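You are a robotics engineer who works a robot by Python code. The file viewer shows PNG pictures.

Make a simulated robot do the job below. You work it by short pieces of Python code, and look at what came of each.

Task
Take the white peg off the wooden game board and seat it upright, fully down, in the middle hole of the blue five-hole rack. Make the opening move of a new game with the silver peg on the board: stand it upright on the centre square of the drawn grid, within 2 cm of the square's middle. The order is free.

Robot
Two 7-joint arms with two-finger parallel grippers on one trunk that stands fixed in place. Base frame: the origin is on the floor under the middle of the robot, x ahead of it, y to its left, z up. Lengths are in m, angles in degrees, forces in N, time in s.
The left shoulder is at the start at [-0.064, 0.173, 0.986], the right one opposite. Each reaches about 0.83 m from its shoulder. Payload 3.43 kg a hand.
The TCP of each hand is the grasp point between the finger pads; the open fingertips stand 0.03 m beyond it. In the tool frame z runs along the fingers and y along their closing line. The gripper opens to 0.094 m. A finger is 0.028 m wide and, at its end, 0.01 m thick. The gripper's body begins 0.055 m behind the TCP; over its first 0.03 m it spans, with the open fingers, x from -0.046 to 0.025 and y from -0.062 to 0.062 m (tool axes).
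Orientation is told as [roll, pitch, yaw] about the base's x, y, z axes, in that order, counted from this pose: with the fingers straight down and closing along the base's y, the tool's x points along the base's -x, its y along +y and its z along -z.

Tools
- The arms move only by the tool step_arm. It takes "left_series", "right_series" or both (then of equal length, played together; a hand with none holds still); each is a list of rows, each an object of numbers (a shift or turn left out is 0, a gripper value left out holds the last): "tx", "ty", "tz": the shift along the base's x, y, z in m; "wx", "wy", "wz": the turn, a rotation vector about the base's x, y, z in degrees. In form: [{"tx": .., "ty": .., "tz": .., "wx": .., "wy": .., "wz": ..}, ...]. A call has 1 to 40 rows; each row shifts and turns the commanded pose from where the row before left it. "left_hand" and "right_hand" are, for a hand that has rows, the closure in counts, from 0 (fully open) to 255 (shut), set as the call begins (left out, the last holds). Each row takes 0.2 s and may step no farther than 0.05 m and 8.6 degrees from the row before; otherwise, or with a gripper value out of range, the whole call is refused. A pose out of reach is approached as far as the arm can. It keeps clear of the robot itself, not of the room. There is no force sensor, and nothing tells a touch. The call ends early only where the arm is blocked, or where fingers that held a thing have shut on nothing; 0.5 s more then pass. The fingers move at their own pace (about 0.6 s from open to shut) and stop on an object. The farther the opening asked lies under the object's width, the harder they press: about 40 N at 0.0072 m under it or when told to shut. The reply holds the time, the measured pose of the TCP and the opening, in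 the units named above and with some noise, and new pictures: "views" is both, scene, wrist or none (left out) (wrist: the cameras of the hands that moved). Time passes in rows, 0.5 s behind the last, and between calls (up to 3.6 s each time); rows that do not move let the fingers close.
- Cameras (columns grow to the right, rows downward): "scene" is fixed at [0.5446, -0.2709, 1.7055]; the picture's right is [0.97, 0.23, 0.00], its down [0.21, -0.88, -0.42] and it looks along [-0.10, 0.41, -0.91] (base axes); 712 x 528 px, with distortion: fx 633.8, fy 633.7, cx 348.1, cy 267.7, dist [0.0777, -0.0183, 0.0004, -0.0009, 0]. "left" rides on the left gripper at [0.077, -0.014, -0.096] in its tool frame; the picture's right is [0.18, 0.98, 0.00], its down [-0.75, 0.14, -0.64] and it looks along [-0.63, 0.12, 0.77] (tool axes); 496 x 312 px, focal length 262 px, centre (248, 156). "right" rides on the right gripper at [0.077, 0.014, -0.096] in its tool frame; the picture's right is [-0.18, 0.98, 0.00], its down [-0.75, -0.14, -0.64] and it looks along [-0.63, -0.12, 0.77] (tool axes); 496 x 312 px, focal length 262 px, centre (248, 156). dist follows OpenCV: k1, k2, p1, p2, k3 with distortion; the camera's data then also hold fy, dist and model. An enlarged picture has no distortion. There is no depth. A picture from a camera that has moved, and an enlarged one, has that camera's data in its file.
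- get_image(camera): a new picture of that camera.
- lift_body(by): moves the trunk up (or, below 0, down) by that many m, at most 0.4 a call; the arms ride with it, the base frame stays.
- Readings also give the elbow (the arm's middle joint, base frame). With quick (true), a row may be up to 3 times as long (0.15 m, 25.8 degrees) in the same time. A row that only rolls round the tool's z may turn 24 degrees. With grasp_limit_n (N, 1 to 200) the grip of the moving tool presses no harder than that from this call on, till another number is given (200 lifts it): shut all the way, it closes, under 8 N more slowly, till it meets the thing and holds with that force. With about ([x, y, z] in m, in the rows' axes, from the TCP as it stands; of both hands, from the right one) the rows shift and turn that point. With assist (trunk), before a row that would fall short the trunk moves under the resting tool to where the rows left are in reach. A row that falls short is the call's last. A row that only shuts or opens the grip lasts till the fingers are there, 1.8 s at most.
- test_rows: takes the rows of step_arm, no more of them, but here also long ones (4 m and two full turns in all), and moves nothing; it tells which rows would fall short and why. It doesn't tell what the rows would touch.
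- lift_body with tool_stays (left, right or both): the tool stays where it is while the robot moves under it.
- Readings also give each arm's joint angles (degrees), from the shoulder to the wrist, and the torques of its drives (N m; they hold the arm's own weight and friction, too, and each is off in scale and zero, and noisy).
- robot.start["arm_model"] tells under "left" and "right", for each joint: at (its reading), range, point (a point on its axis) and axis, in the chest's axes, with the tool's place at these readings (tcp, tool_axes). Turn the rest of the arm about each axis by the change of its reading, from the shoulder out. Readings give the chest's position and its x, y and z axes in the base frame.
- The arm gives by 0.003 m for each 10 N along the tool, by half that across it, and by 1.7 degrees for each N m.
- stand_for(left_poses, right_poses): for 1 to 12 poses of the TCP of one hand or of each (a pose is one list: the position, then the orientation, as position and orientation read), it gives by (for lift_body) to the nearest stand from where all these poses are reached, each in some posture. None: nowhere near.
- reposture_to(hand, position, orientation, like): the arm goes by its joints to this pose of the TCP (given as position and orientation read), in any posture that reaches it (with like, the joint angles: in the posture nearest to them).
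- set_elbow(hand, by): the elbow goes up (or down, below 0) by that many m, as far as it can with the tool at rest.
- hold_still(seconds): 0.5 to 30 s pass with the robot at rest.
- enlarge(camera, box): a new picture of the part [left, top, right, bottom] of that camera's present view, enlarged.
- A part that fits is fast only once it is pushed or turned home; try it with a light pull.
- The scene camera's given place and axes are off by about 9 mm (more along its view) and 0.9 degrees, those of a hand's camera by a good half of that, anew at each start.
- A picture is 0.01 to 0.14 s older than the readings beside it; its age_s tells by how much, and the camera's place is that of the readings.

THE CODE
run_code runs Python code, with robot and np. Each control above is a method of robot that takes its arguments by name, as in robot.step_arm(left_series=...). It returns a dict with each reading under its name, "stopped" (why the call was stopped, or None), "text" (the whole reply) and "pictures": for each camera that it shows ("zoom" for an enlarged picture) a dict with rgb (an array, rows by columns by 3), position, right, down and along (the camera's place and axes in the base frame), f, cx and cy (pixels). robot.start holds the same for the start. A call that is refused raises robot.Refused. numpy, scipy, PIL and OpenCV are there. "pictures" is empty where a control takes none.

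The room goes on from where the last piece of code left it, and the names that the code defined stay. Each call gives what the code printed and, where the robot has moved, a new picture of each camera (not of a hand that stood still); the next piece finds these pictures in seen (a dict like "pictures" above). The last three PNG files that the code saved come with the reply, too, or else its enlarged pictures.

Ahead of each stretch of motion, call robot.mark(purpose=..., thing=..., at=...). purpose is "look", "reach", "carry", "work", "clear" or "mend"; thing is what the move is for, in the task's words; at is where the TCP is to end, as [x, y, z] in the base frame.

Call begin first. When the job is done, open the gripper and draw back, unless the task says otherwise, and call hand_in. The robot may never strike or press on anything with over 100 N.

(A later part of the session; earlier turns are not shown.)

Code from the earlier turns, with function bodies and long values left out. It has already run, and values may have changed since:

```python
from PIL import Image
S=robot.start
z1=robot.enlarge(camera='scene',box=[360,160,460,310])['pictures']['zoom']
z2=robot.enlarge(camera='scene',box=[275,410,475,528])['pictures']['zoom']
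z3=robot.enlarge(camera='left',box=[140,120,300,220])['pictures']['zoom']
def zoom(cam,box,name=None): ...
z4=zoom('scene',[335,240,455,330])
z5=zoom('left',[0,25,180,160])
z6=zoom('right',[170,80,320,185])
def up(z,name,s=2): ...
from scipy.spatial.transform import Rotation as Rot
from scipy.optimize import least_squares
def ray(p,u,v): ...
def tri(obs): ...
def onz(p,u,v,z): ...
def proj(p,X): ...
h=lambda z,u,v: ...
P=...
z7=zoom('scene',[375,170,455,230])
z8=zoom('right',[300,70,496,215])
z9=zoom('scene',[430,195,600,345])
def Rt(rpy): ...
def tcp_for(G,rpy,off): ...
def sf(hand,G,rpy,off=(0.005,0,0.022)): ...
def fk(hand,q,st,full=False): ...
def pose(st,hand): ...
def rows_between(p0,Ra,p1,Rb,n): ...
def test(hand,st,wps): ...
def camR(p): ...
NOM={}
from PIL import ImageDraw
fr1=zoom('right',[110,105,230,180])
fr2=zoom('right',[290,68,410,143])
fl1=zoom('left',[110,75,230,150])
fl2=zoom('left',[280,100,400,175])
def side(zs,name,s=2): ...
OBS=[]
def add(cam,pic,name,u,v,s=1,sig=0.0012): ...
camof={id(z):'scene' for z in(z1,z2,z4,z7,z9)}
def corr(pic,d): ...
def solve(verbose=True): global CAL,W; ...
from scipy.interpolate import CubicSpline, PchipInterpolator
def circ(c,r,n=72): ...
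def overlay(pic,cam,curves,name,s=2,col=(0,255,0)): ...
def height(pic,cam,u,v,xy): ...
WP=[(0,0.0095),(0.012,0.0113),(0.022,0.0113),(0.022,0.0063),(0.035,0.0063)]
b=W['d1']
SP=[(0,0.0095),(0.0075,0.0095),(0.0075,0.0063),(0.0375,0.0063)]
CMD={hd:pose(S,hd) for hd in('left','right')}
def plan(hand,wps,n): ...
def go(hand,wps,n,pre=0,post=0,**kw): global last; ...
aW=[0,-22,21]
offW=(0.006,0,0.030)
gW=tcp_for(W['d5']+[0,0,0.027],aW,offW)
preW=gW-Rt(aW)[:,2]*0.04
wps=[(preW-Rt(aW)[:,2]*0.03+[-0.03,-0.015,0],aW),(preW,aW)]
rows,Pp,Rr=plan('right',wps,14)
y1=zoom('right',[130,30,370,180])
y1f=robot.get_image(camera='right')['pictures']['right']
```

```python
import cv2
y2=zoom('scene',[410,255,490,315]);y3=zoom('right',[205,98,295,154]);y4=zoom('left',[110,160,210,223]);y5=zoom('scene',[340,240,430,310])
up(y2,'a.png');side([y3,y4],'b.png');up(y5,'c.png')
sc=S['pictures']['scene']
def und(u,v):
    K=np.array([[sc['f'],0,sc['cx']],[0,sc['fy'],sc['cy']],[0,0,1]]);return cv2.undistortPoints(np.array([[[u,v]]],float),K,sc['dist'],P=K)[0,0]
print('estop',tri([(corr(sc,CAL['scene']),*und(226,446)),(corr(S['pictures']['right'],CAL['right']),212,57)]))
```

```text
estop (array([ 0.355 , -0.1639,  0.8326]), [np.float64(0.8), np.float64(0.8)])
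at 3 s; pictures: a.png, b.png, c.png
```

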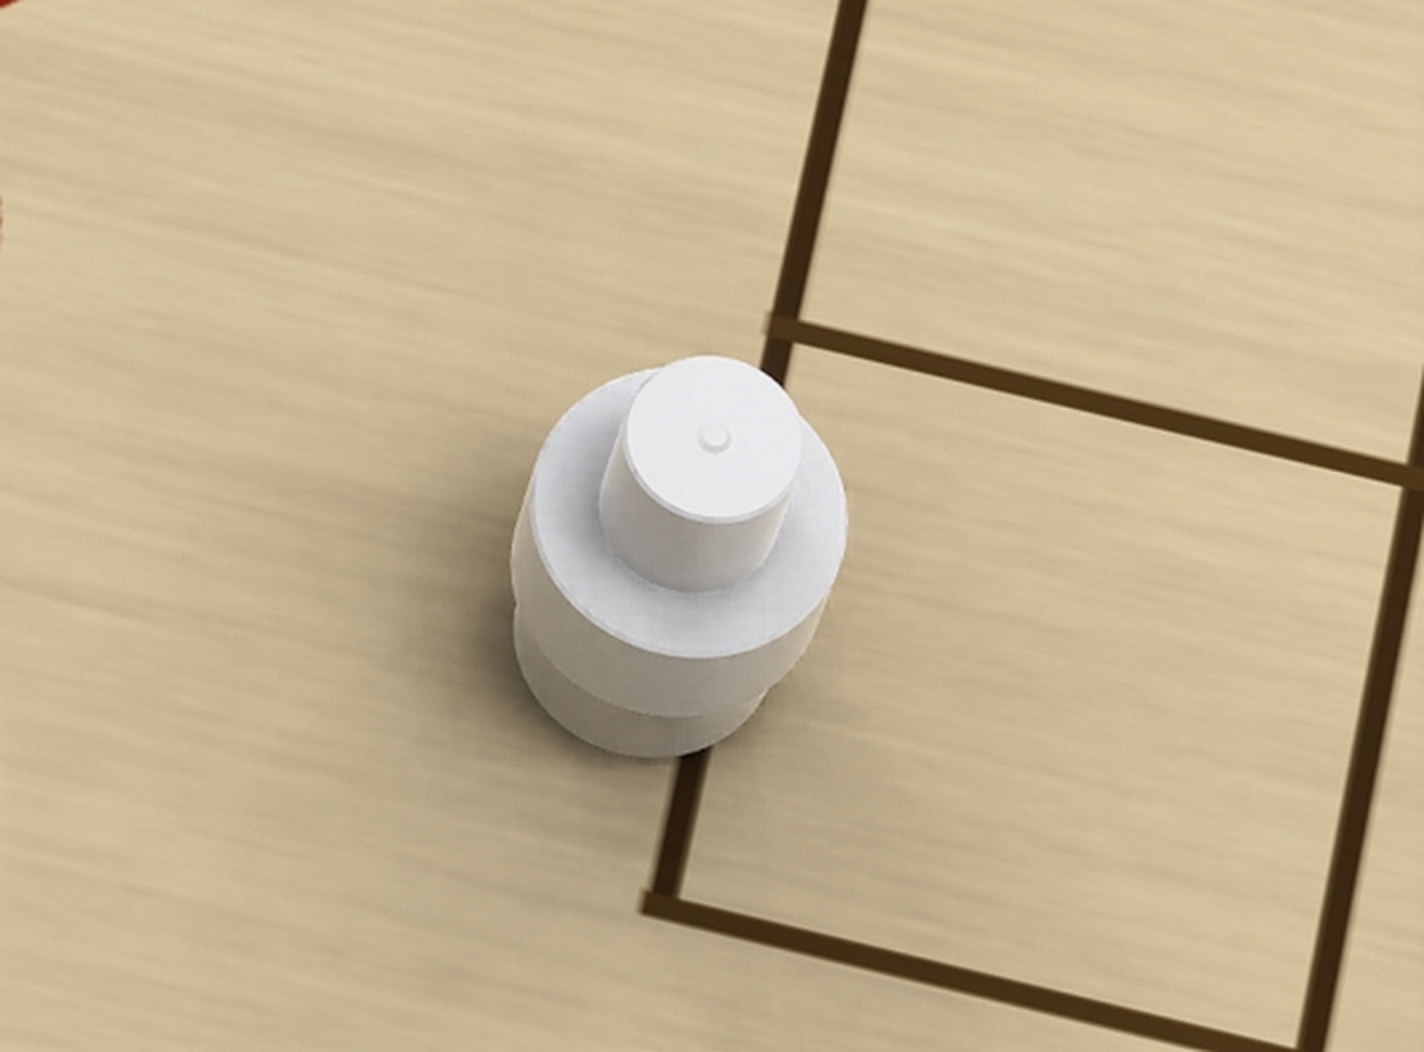

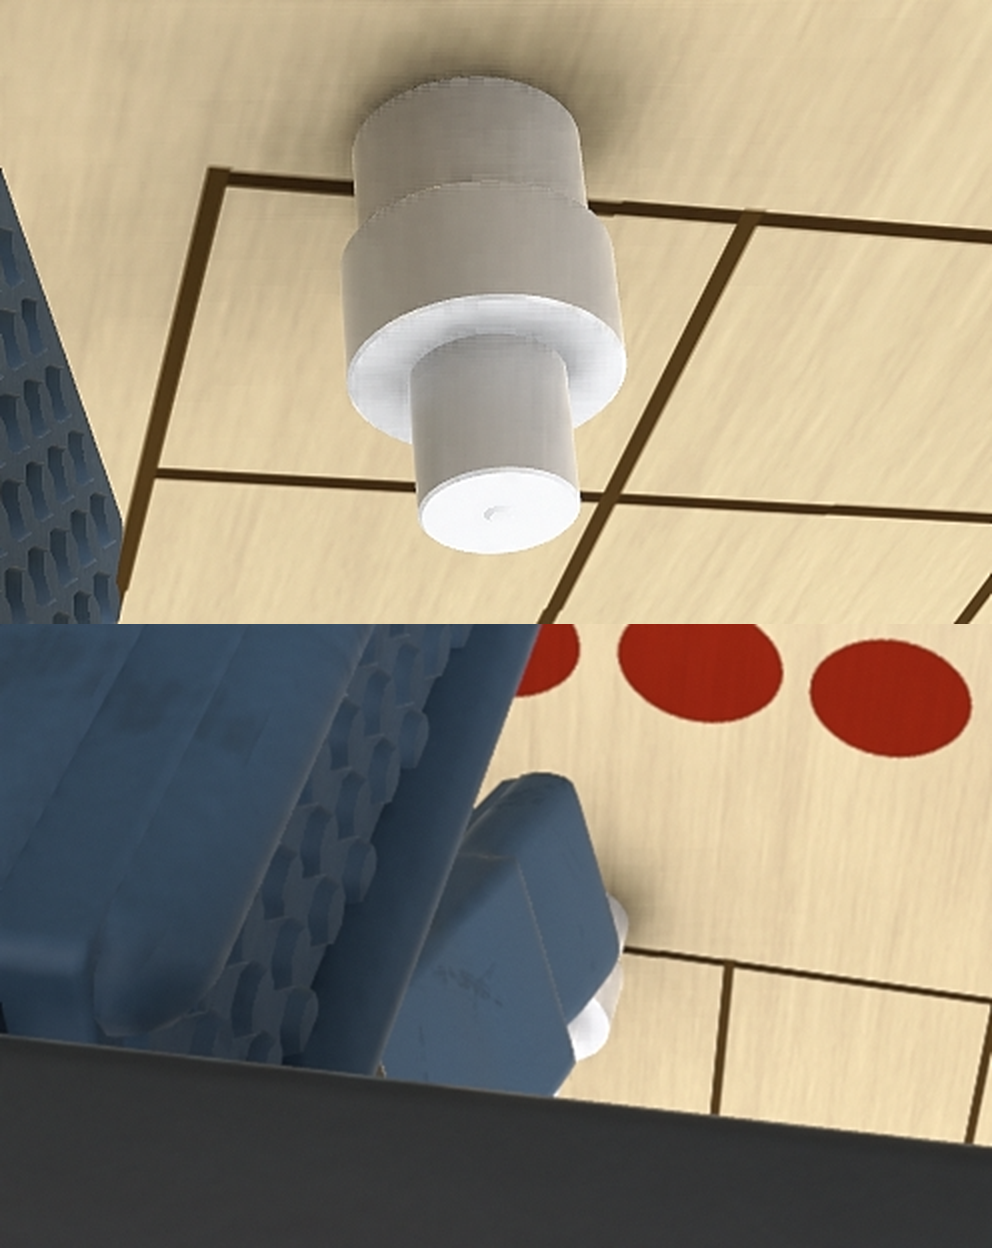

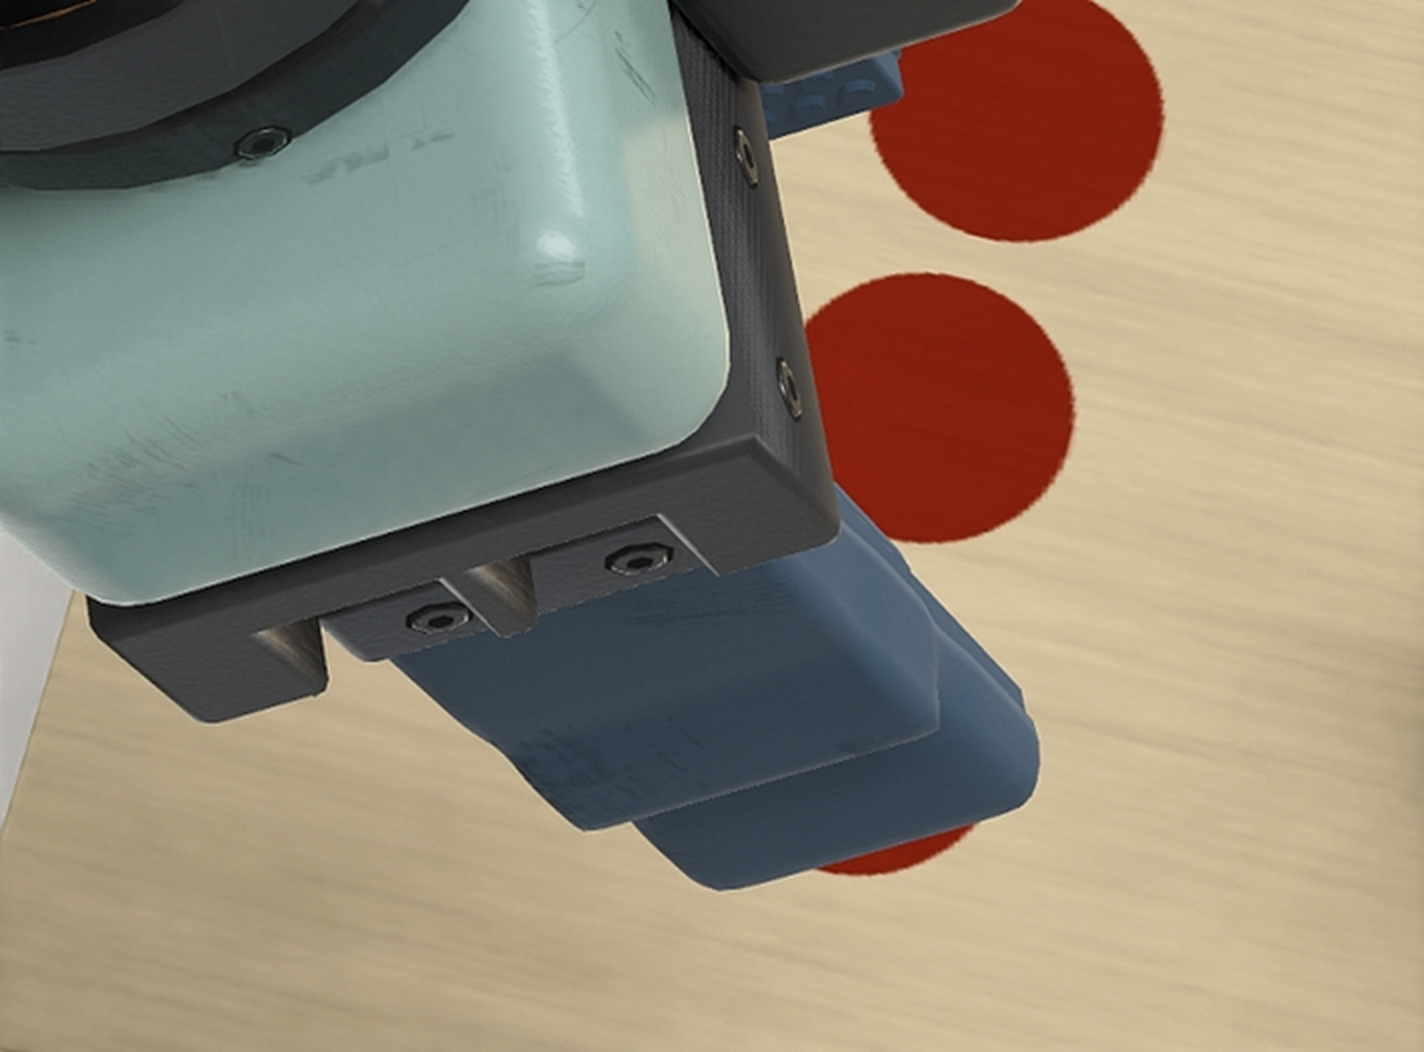

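```python
OBS[:]=[o for o in OBS if o[2]!='wtop']
for n,q in dict(d5=(734.5,152),d4=(996,179),d3=(1220,218),g3=(588,522),g2=(886,546),g0=(1417,586),c3=(807,703),c0=(1048,715),c2=(747,822),c1=(963,830),g4=(1080,925)).items(): add('right',y1,n,*q,3,0.0015)
add('right',y1f,'stop',1242,325,3,0.003);add('right',y1f,'rFL',252,116,3,0.003);add('right',y1f,'rFR',122,103,3,0.003)
add('right',y3,'wtop',500,511,2,0.0008);add('scene',y2,'wtop',714,438,2,0.0004)
for n,q in dict(g3=(218,177),g2=(751,218),c3=(611,498)).items(): add('right',y3,n,*q,2,0.0008)
for n,q in dict(g3=(664,906),g2=(781,327),c3=(1421,478)).items(): add('scene',y2,n,*q,2,0.0004)
solve()
wb=W['wtop'].copy();wb[2]=W['g2'][2];print('height',W['wtop'][2]-wb[2])
WP=[(0,0.0095),(0.012,0.0113),(0.0223,0.0113),(0.0223,0.0063),(0.035,0.0063)]
overlay(y3,'right',[circ(wb+[0,0,z],r) for z,r in WP],'a.png',3)
overlay(y2,'scene',[circ(wb+[0,0,z],r) for z,r in WP],'b.png',2)
hole=np.mean([W[k] for k in('hNL','hNR','hFL','hFR')],0)
offW=(0.010,0,0.030)
for pit in (-30,-33,-35,-38):
    a=[0,pit,20];b=[0,pit,0]
    print(pit,test('right',last,[(tcp_for(wb+[-0.02,-0.007,0.045],a,offW),a),(tcp_for(wb+[0,0,0.026],a,offW),a),(tcp_for(wb+[0,0,0.036],a,offW),a),(tcp_for(wb+[-0.02,-0.04,0.056],a,offW),a),(tcp_for([0.552,-0.147,1.01],b,offW),b),(tcp_for(hole+[0,0,0.016],b,offW),b)]))
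```

```text
cost 17.091800623417107 128
scene [ 2.  -0.6 -5.2] [0.22 0.2  0.36]
left [-3.5 -3.6 -4. ] [-0.33 -0.02  0.02]
right [-2.5 -0.9 -0. ] [ 0.03 -0.23  0.4 ]
[ 0.9675  0.8123  0.0136  0.0471  0.0299  0.0247 -0.0631  0.0212  0.0385] [0.0008 0.0016]
bNR [0.4654 0.0091 0.9675] [0.9 0.5 0.9]
c0 [0.6541 0.1358 0.9675] [1.2 0.6 0.9]
c1 [0.7012 0.1341 0.9675] [1.3 0.7 0.8]
c2 [0.6995 0.0868 0.9675] [1.3 0.6 0.8]
c3 [0.6524 0.0889 0.9676] [1.1 0.5 0.8]
d1 [0.5376 0.1764 0.9675] [0.9 0.6 0.9]
d2 [0.5376 0.1453 0.9675] [1.  0.6 0.9]
d3 [0.5367 0.1141 0.9675] [0.9 0.5 0.9]
d4 [0.5344 0.0842 0.9675] [0.9 0.4 0.9]
d5 [0.5345 0.0526 0.9675] [0.9 0.4 0.9]
g0 [0.6085 0.1849 0.9675] [1.  0.6 0.8]
g1 [0.6071 0.1375 0.9675] [1.  0.6 0.9]
g2 [0.6051 0.0905 0.9676] [1.  0.4 0.8]
g3 [0.6035 0.0434 0.9676] [1.  0.4 0.8]
g4 [0.7503 0.18   0.9675] [1.5 0.9 0.8]
g5 [0.7449 0.0381 0.9675] [1.4 0.7 0.9]
hFL [ 0.5624 -0.138   0.8123] [1.4 0.7 1.6]
hFR [ 0.5626 -0.1609  0.8123] [1.4 0.7 1.6]
hNL [ 0.5396 -0.1376  0.8122] [1.4 0.7 1.6]
hNR [ 0.5397 -0.1607  0.8124] [1.4 0.7 1.6]
rFL [ 0.6655 -0.1253  0.8122] [1.7 0.7 1.6]
rFR [ 0.6654 -0.1742  0.8122] [1.7 0.8 1.6]
rNL [ 0.4365 -0.1246  0.8122] [1.2 0.7 1.6]
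rNR [ 0.4366 -0.1741  0.8122] [1.2 0.7 1.6]
stop [0.5373 0.1767 1.0044] [0.9 0.6 0.9]
wtop [0.5989 0.0639 1.0026] [1.  0.4 0.8]
[]
height 0.03495320141604774
-30 right hand would fall short: row 2, 3 (row 2: the arm is stretched; short by 0.017 m and 0.0 degrees; another posture of the arm reaches the last pose; with assist the robot looks for a place from which the rows are in reach)
-33 every row is in reach
-35 every row is in reach
-38 every row is in reach
at 3 s; pictures: scene, a.png, b.png
```

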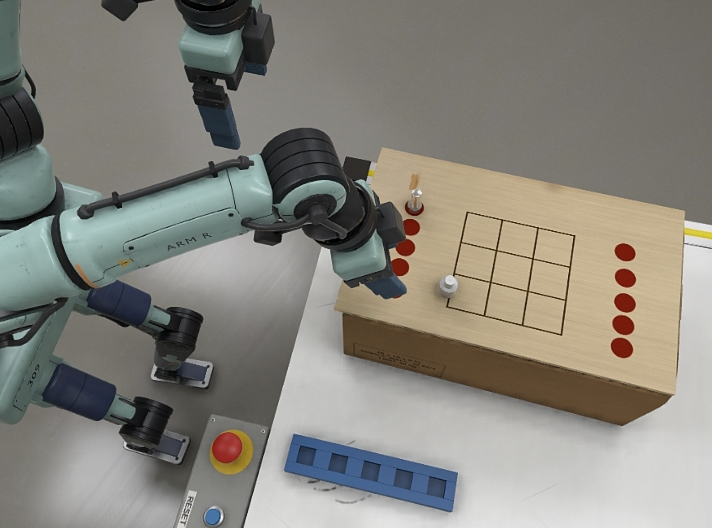

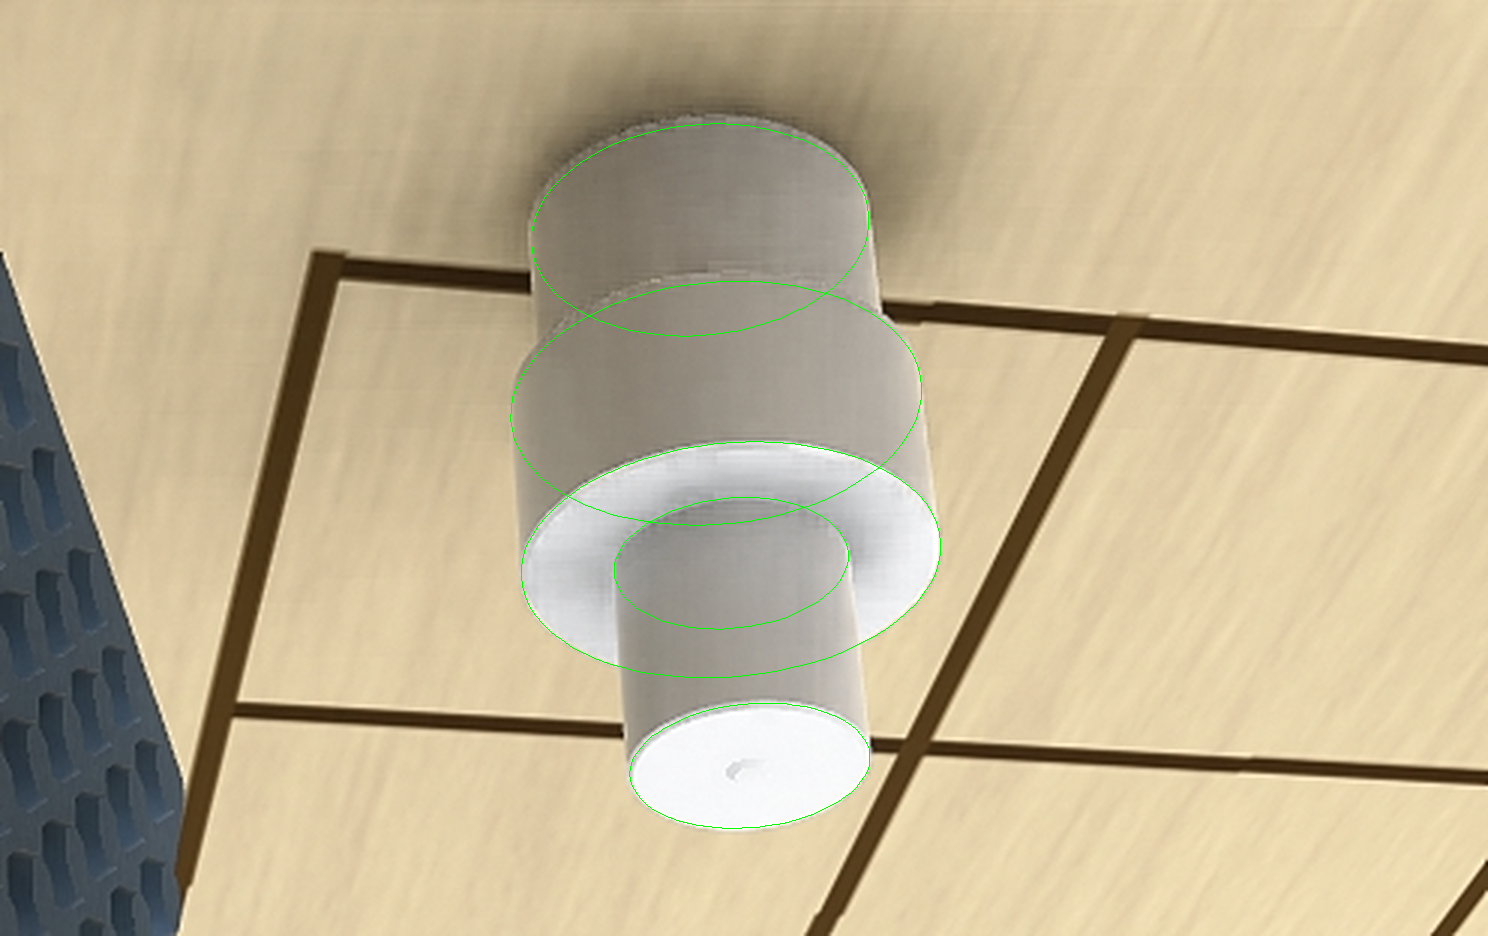

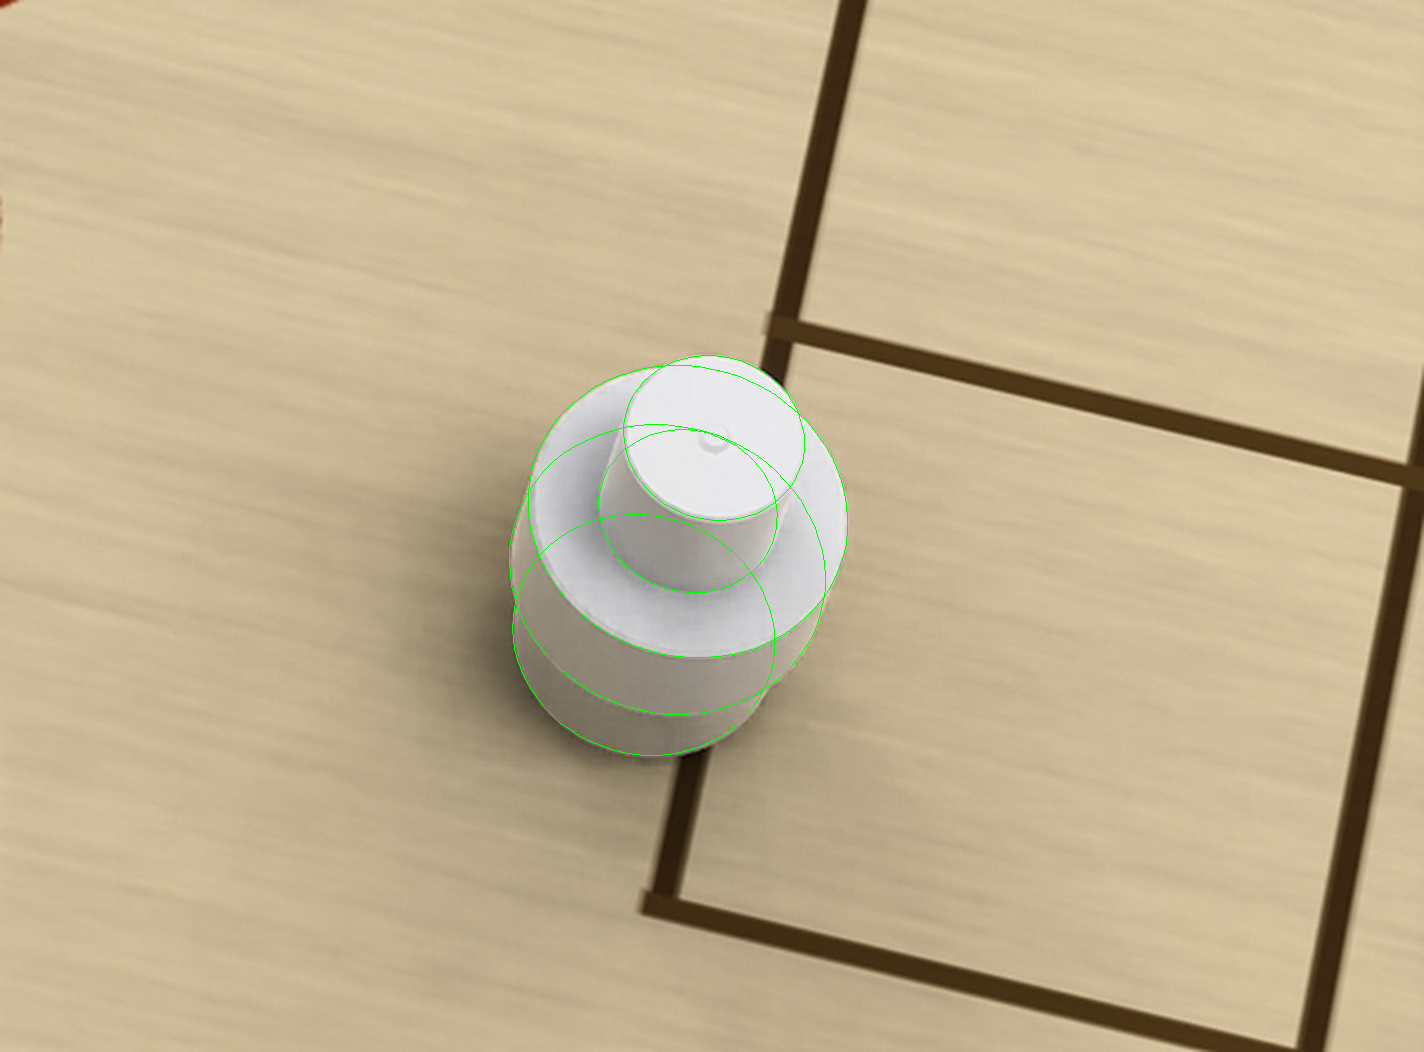

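```python
aW=[0,-36,20]
gW=tcp_for(wb+[-0.0002,0,0.026],aW,offW)
wps=[(tcp_for(wb+[-0.022,-0.006,0.044],[0,-33,20],offW),[0,-33,20]),(gW,aW)]
rows,Pp,Rr=plan('right',wps,7)
t=robot.test_rows(right_series=rows)['text'];print(t)
if 'every row' in t:
    robot.mark(purpose='reach',thing='white peg',at=[float(v) for v in gW])
    go('right',wps,7,right_hand=155)
    y6=zoom('right',[170,45,330,145]);y7=zoom('scene',[405,245,495,315])
    def fingers(st,hand):
        p,R=pose(st,hand);g=st[hand+'_finger_gap']/2
        return [p+np.array([[0.0137,s*g,0.0],[0.0137,s*g,0.03],[-0.0137,s*g,0.03],[-0.0137,s*g,0]])@R.T for s in(-1,1)]
    overlay(y6,'right',[circ(wb+[0,0,z],r) for z,r in WP]+fingers(last,'right'),'a.png',3)
    overlay(y7,'scene',[circ(wb+[0,0,z],r) for z,r in WP]+fingers(last,'right'),'b.png',2)
```

```text
every row is in reach
time_s: 4.9
left_position: [0.3275, 0.1565, 1.1745]
left_orientation: [0.0, 0.1, -0.1]
left_finger_gap: 0.094
left_joint angles: [-26.0, 9.2, 1.9, 67.4, -22.8, 103.6, 20.9]
left_joint torques: [-3.53, -5.87, 1.53, -4.18, 0.06, -0.01, 0.01]
left_elbow: [0.0598, 0.2429, 1.2776]
right_position: [0.5891, 0.0597, 1.0246]
right_orientation: [-0.1, -35.8, 20.0]
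right_finger_gap: 0.0371
right_joint angles: [-27.9, 52.2, 3.4, 38.3, -30.3, 56.1, 9.9]
right_joint torques: [-5.86, -19.09, 2.11, -5.09, -0.21, -0.81, 0.1]
right_elbow: [0.2072, -0.1064, 1.1505]
right joints allow a turn about the tool's z of: [170.0, -190.0]
trunk travel left (down, up): [-0.264, 0.071]
chest position: [-0.0929, 0.0008, 0.9902]
chest axes: [[0.9879, 0.0, -0.1549], [0.0, 1.0, 0.0], [0.1549, 0.0, 0.9879]]
cmd [0.5897 0.0607 1.0238] err [-0.0006 -0.001   0.0008]
at 5 s; pictures: scene, right, a.png, b.png
```

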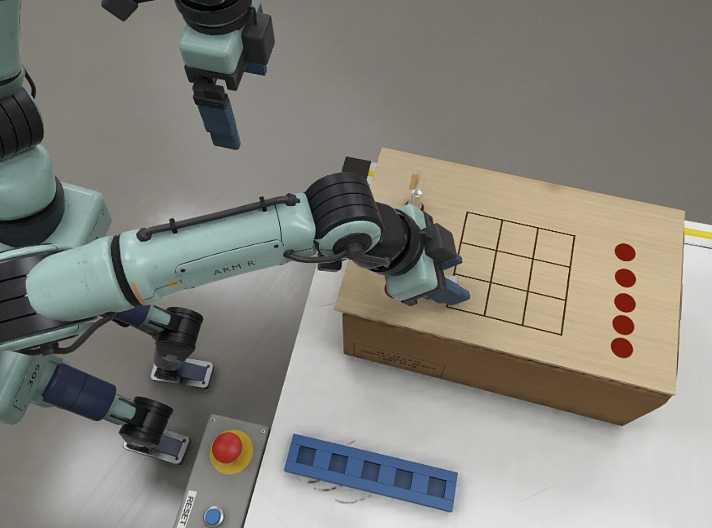

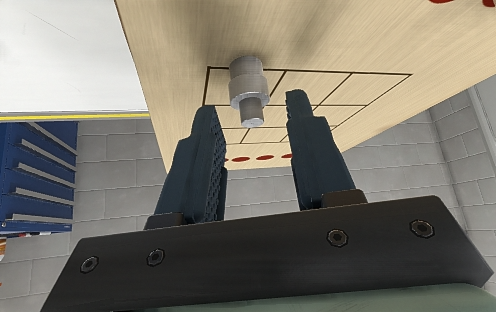

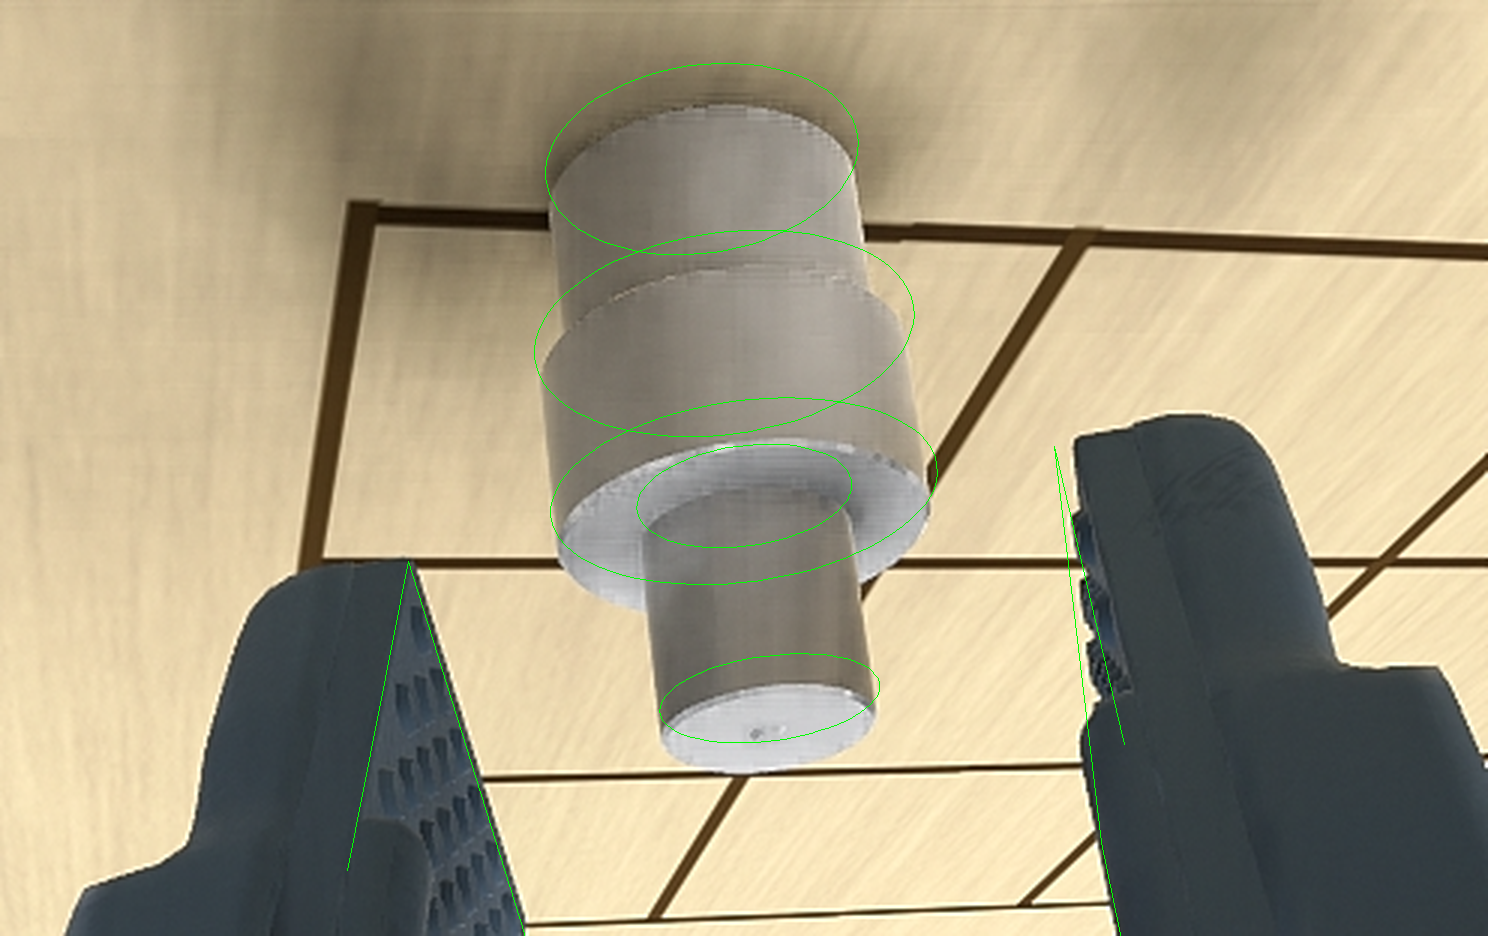

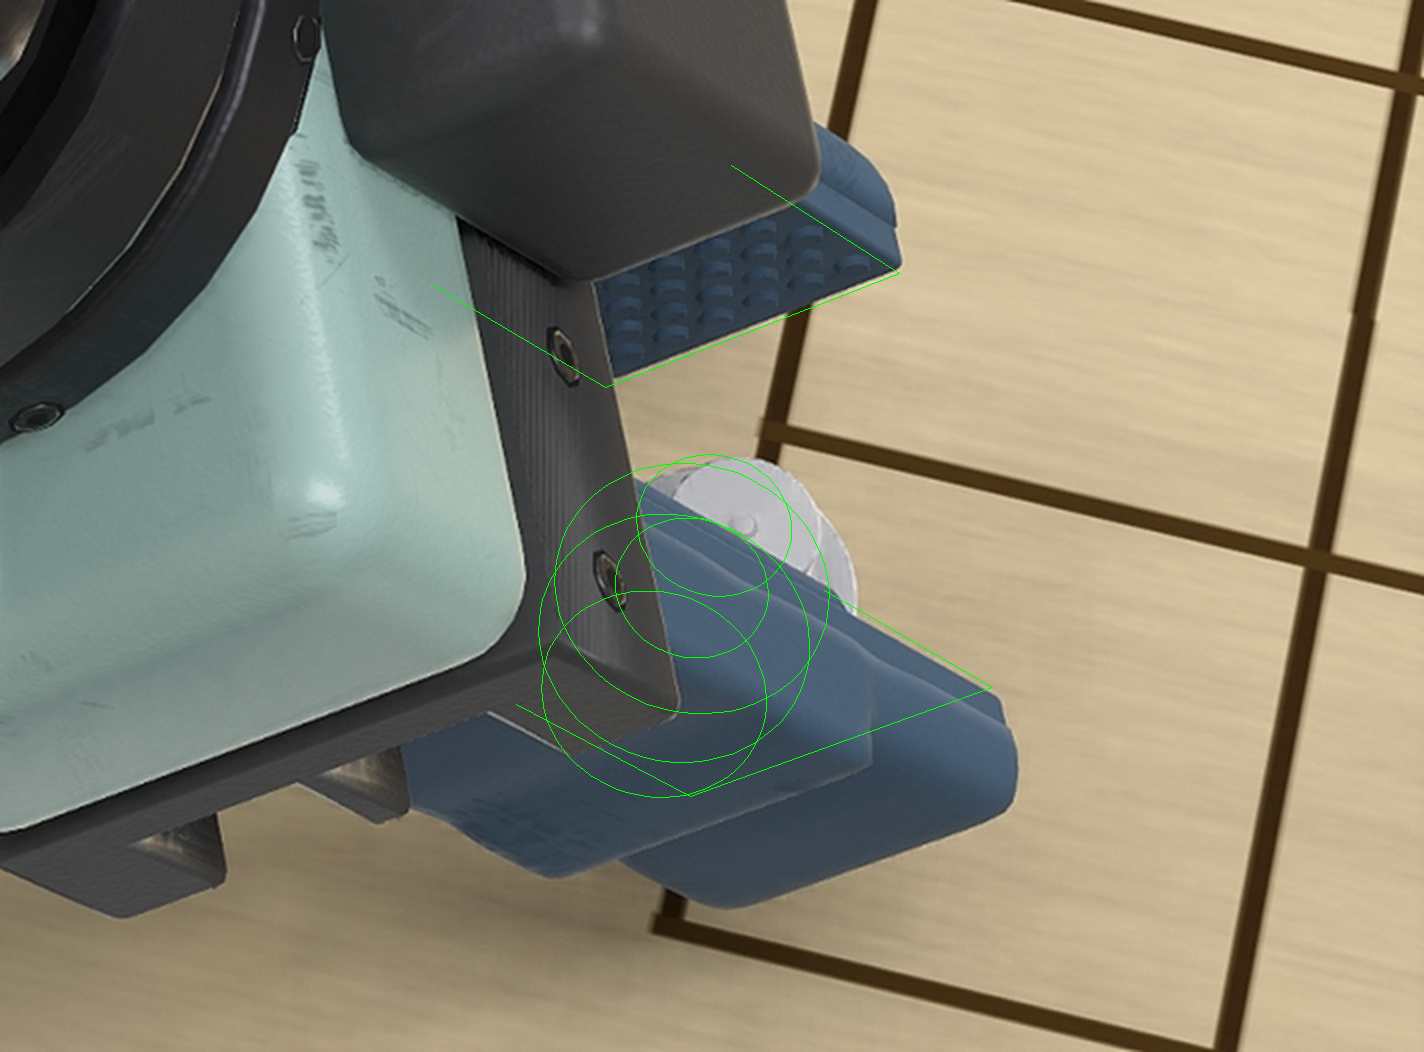

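```python
y8=zoom('right',[170,45,330,145]);y9=zoom('scene',[405,245,495,315])
print(y6['position'],y8['position'],y6['along'],y8['along'])
OBS[:]=[(o[0],o[1],'wold',*o[3:]) if o[2]=='wtop' else o for o in OBS]
add('right',y6,'wtop',768,729,3,0.001);add('scene',y7,'wtop',743,526,2,0.0004)
for n,q in dict(g3=(362,212),g2=(1078,238),c2=(741,774)).items(): add('right',y6,n,*q,3,0.002)
solve(False);print(W['wtop'],W['wold'],W['g2'])
wb=W['wtop'].copy();wb[2]=W['g2'][2]
overlay(y8,'right',[circ(wb+[0,0,z],r) for z,r in WP]+fingers(last,'right')+[np.array([W[k] for k in('g3','g2','c3','c2')])],'a.png',3)
overlay(y9,'scene',[circ(wb+[0,0,z],r) for z,r in WP]+fingers(last,'right'),'b.png',2)
p,R=pose(last,'right');print('top in tool',R.T@(W['wtop']-p),'corner height',(p+R@[0.0137,0,0.03])[2]-wb[2])
```

```text
[0.4733 0.033  1.0569] [0.4733 0.033  1.0569] [ 0.9429  0.2178 -0.2521] [ 0.9429  0.2178 -0.2521]
[0.6006 0.064  1.0038] [0.5984 0.0637 1.0031] [0.6046 0.0903 0.9682]
top in tool [0.0022 0.0002 0.0241] corner height 0.024005841912972836
at 5 s; pictures: a.png, b.png
```

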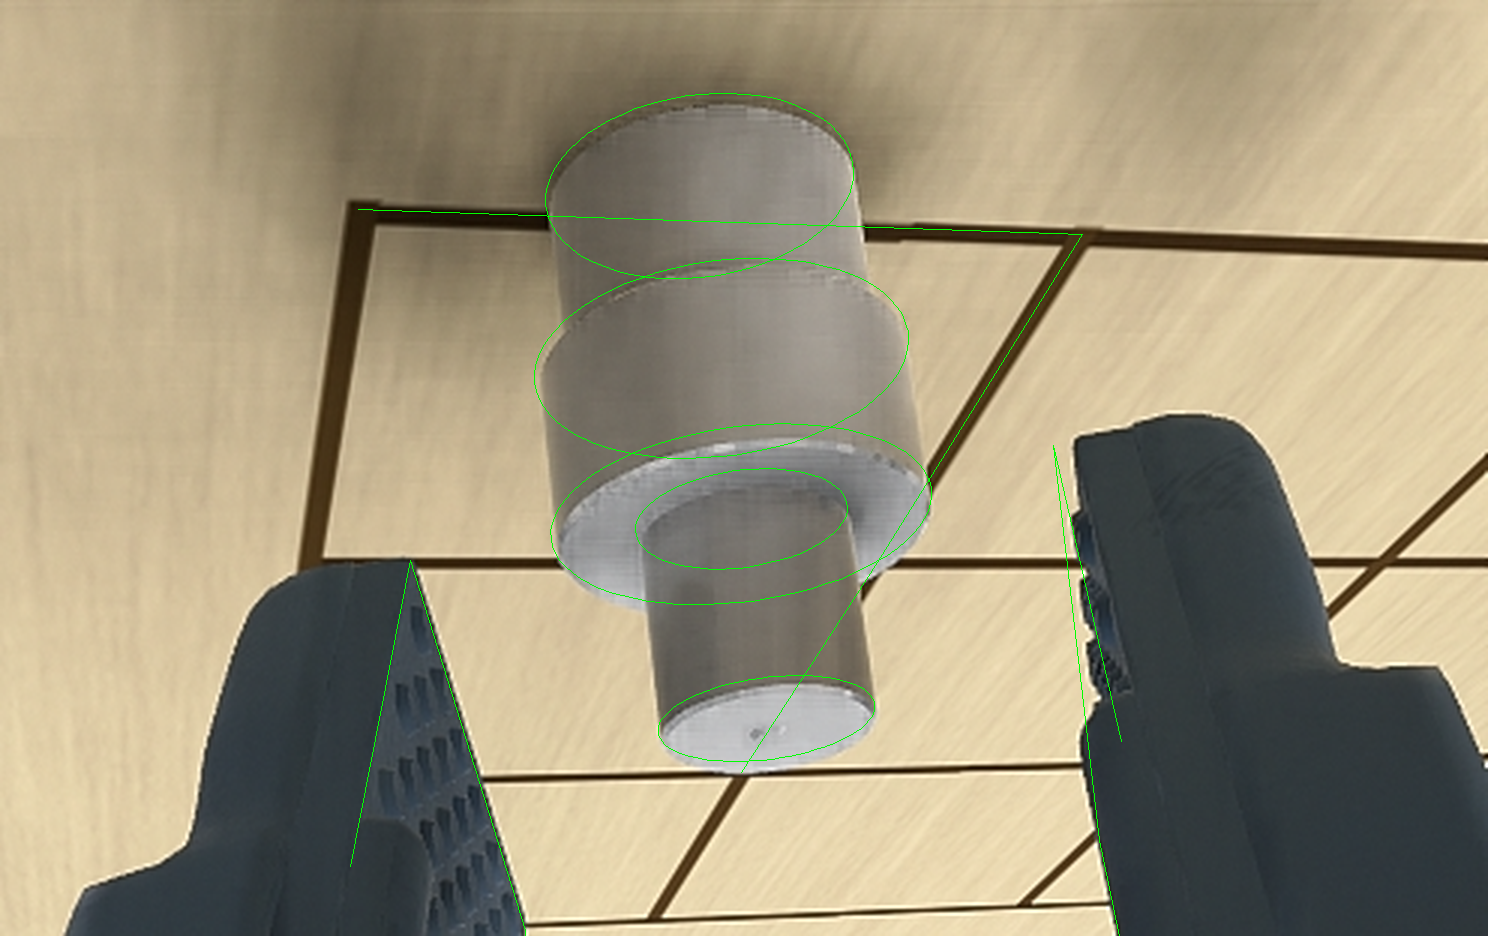

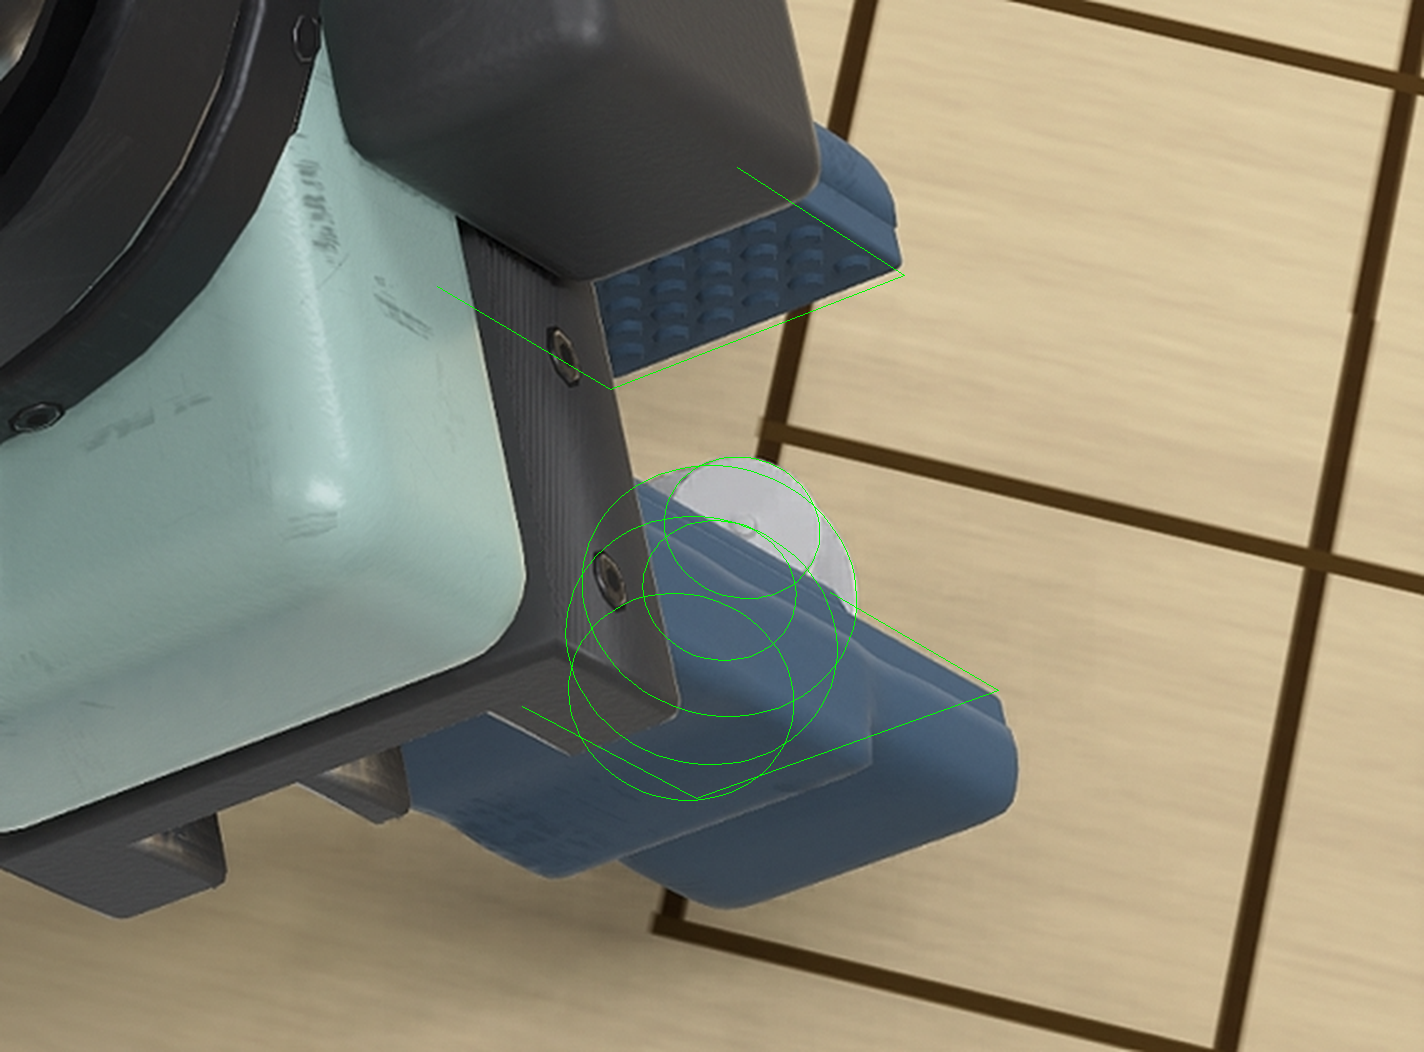

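```python
gW=CMD['right'][0]+[0.0021,0.0005,0.0005]
robot.mark(purpose='reach',thing='white peg',at=[float(v) for v in gW])
go('right',[(gW,aW)],1,post=3,right_hand=255,grasp_limit_n=20)
y10=zoom('right',[170,45,330,145]);y11=zoom('scene',[405,245,495,315])
WP=[(0,0.0095),(0.012,0.0113),(0.0226,0.0113),(0.0226,0.0063),(0.0353,0.0063)]
overlay(y10,'right',[circ(wb+[0,0,z],r) for z,r in WP]+fingers(last,'right')+[np.array([W[k] for k in('g3','g2','c3','c2')])],'a.png',3)
overlay(y11,'scene',[circ(wb+[0,0,z],r) for z,r in WP]+fingers(last,'right'),'b.png',2)
graspW=last
p,R=pose(last,'right');print('top in tool',R.T@(W['wtop']-p),'corner height',(p+R@[0.0137,0,0.03])[2]-wb[2])
```

```text
time_s: 6.3
left_position: [0.3274, 0.1565, 1.1745]
left_orientation: [0.0, 0.1, -0.1]
left_finger_gap: 0.094
left_joint angles: [-26.0, 9.2, 1.9, 67.4, -22.8, 103.6, 20.9]
left_joint torques: [-3.57, -5.97, 1.45, -3.96, 0.03, -0.02, 0.01]
left_elbow: [0.0598, 0.2429, 1.2776]
right_position: [0.5915, 0.0612, 1.0252]
right_orientation: [0.0, -35.9, 20.0]
right_finger_gap: 0.0117
right_joint angles: [-27.9, 52.9, 3.5, 37.0, -30.2, 56.6, 9.6]
right_joint torques: [-5.6, -18.28, 1.66, -4.34, -0.11, -0.45, 0.11]
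right_elbow: [0.2111, -0.1028, 1.149]
right joints allow a turn about the tool's z of: [170.0, -190.0]
trunk travel left (down, up): [-0.264, 0.071]
chest position: [-0.093, 0.0008, 0.9902]
chest axes: [[0.988, 0.0, -0.1548], [0.0, 1.0, 0.0], [0.1548, 0.0, 0.988]]
cmd [0.5918 0.0612 1.0243] err [-0.0003  0.      0.0009]
top in tool [ 0.0049 -0.0005  0.0229] corner height 0.0246170890697075
at 6 s; pictures: scene, right, a.png, b.png
```

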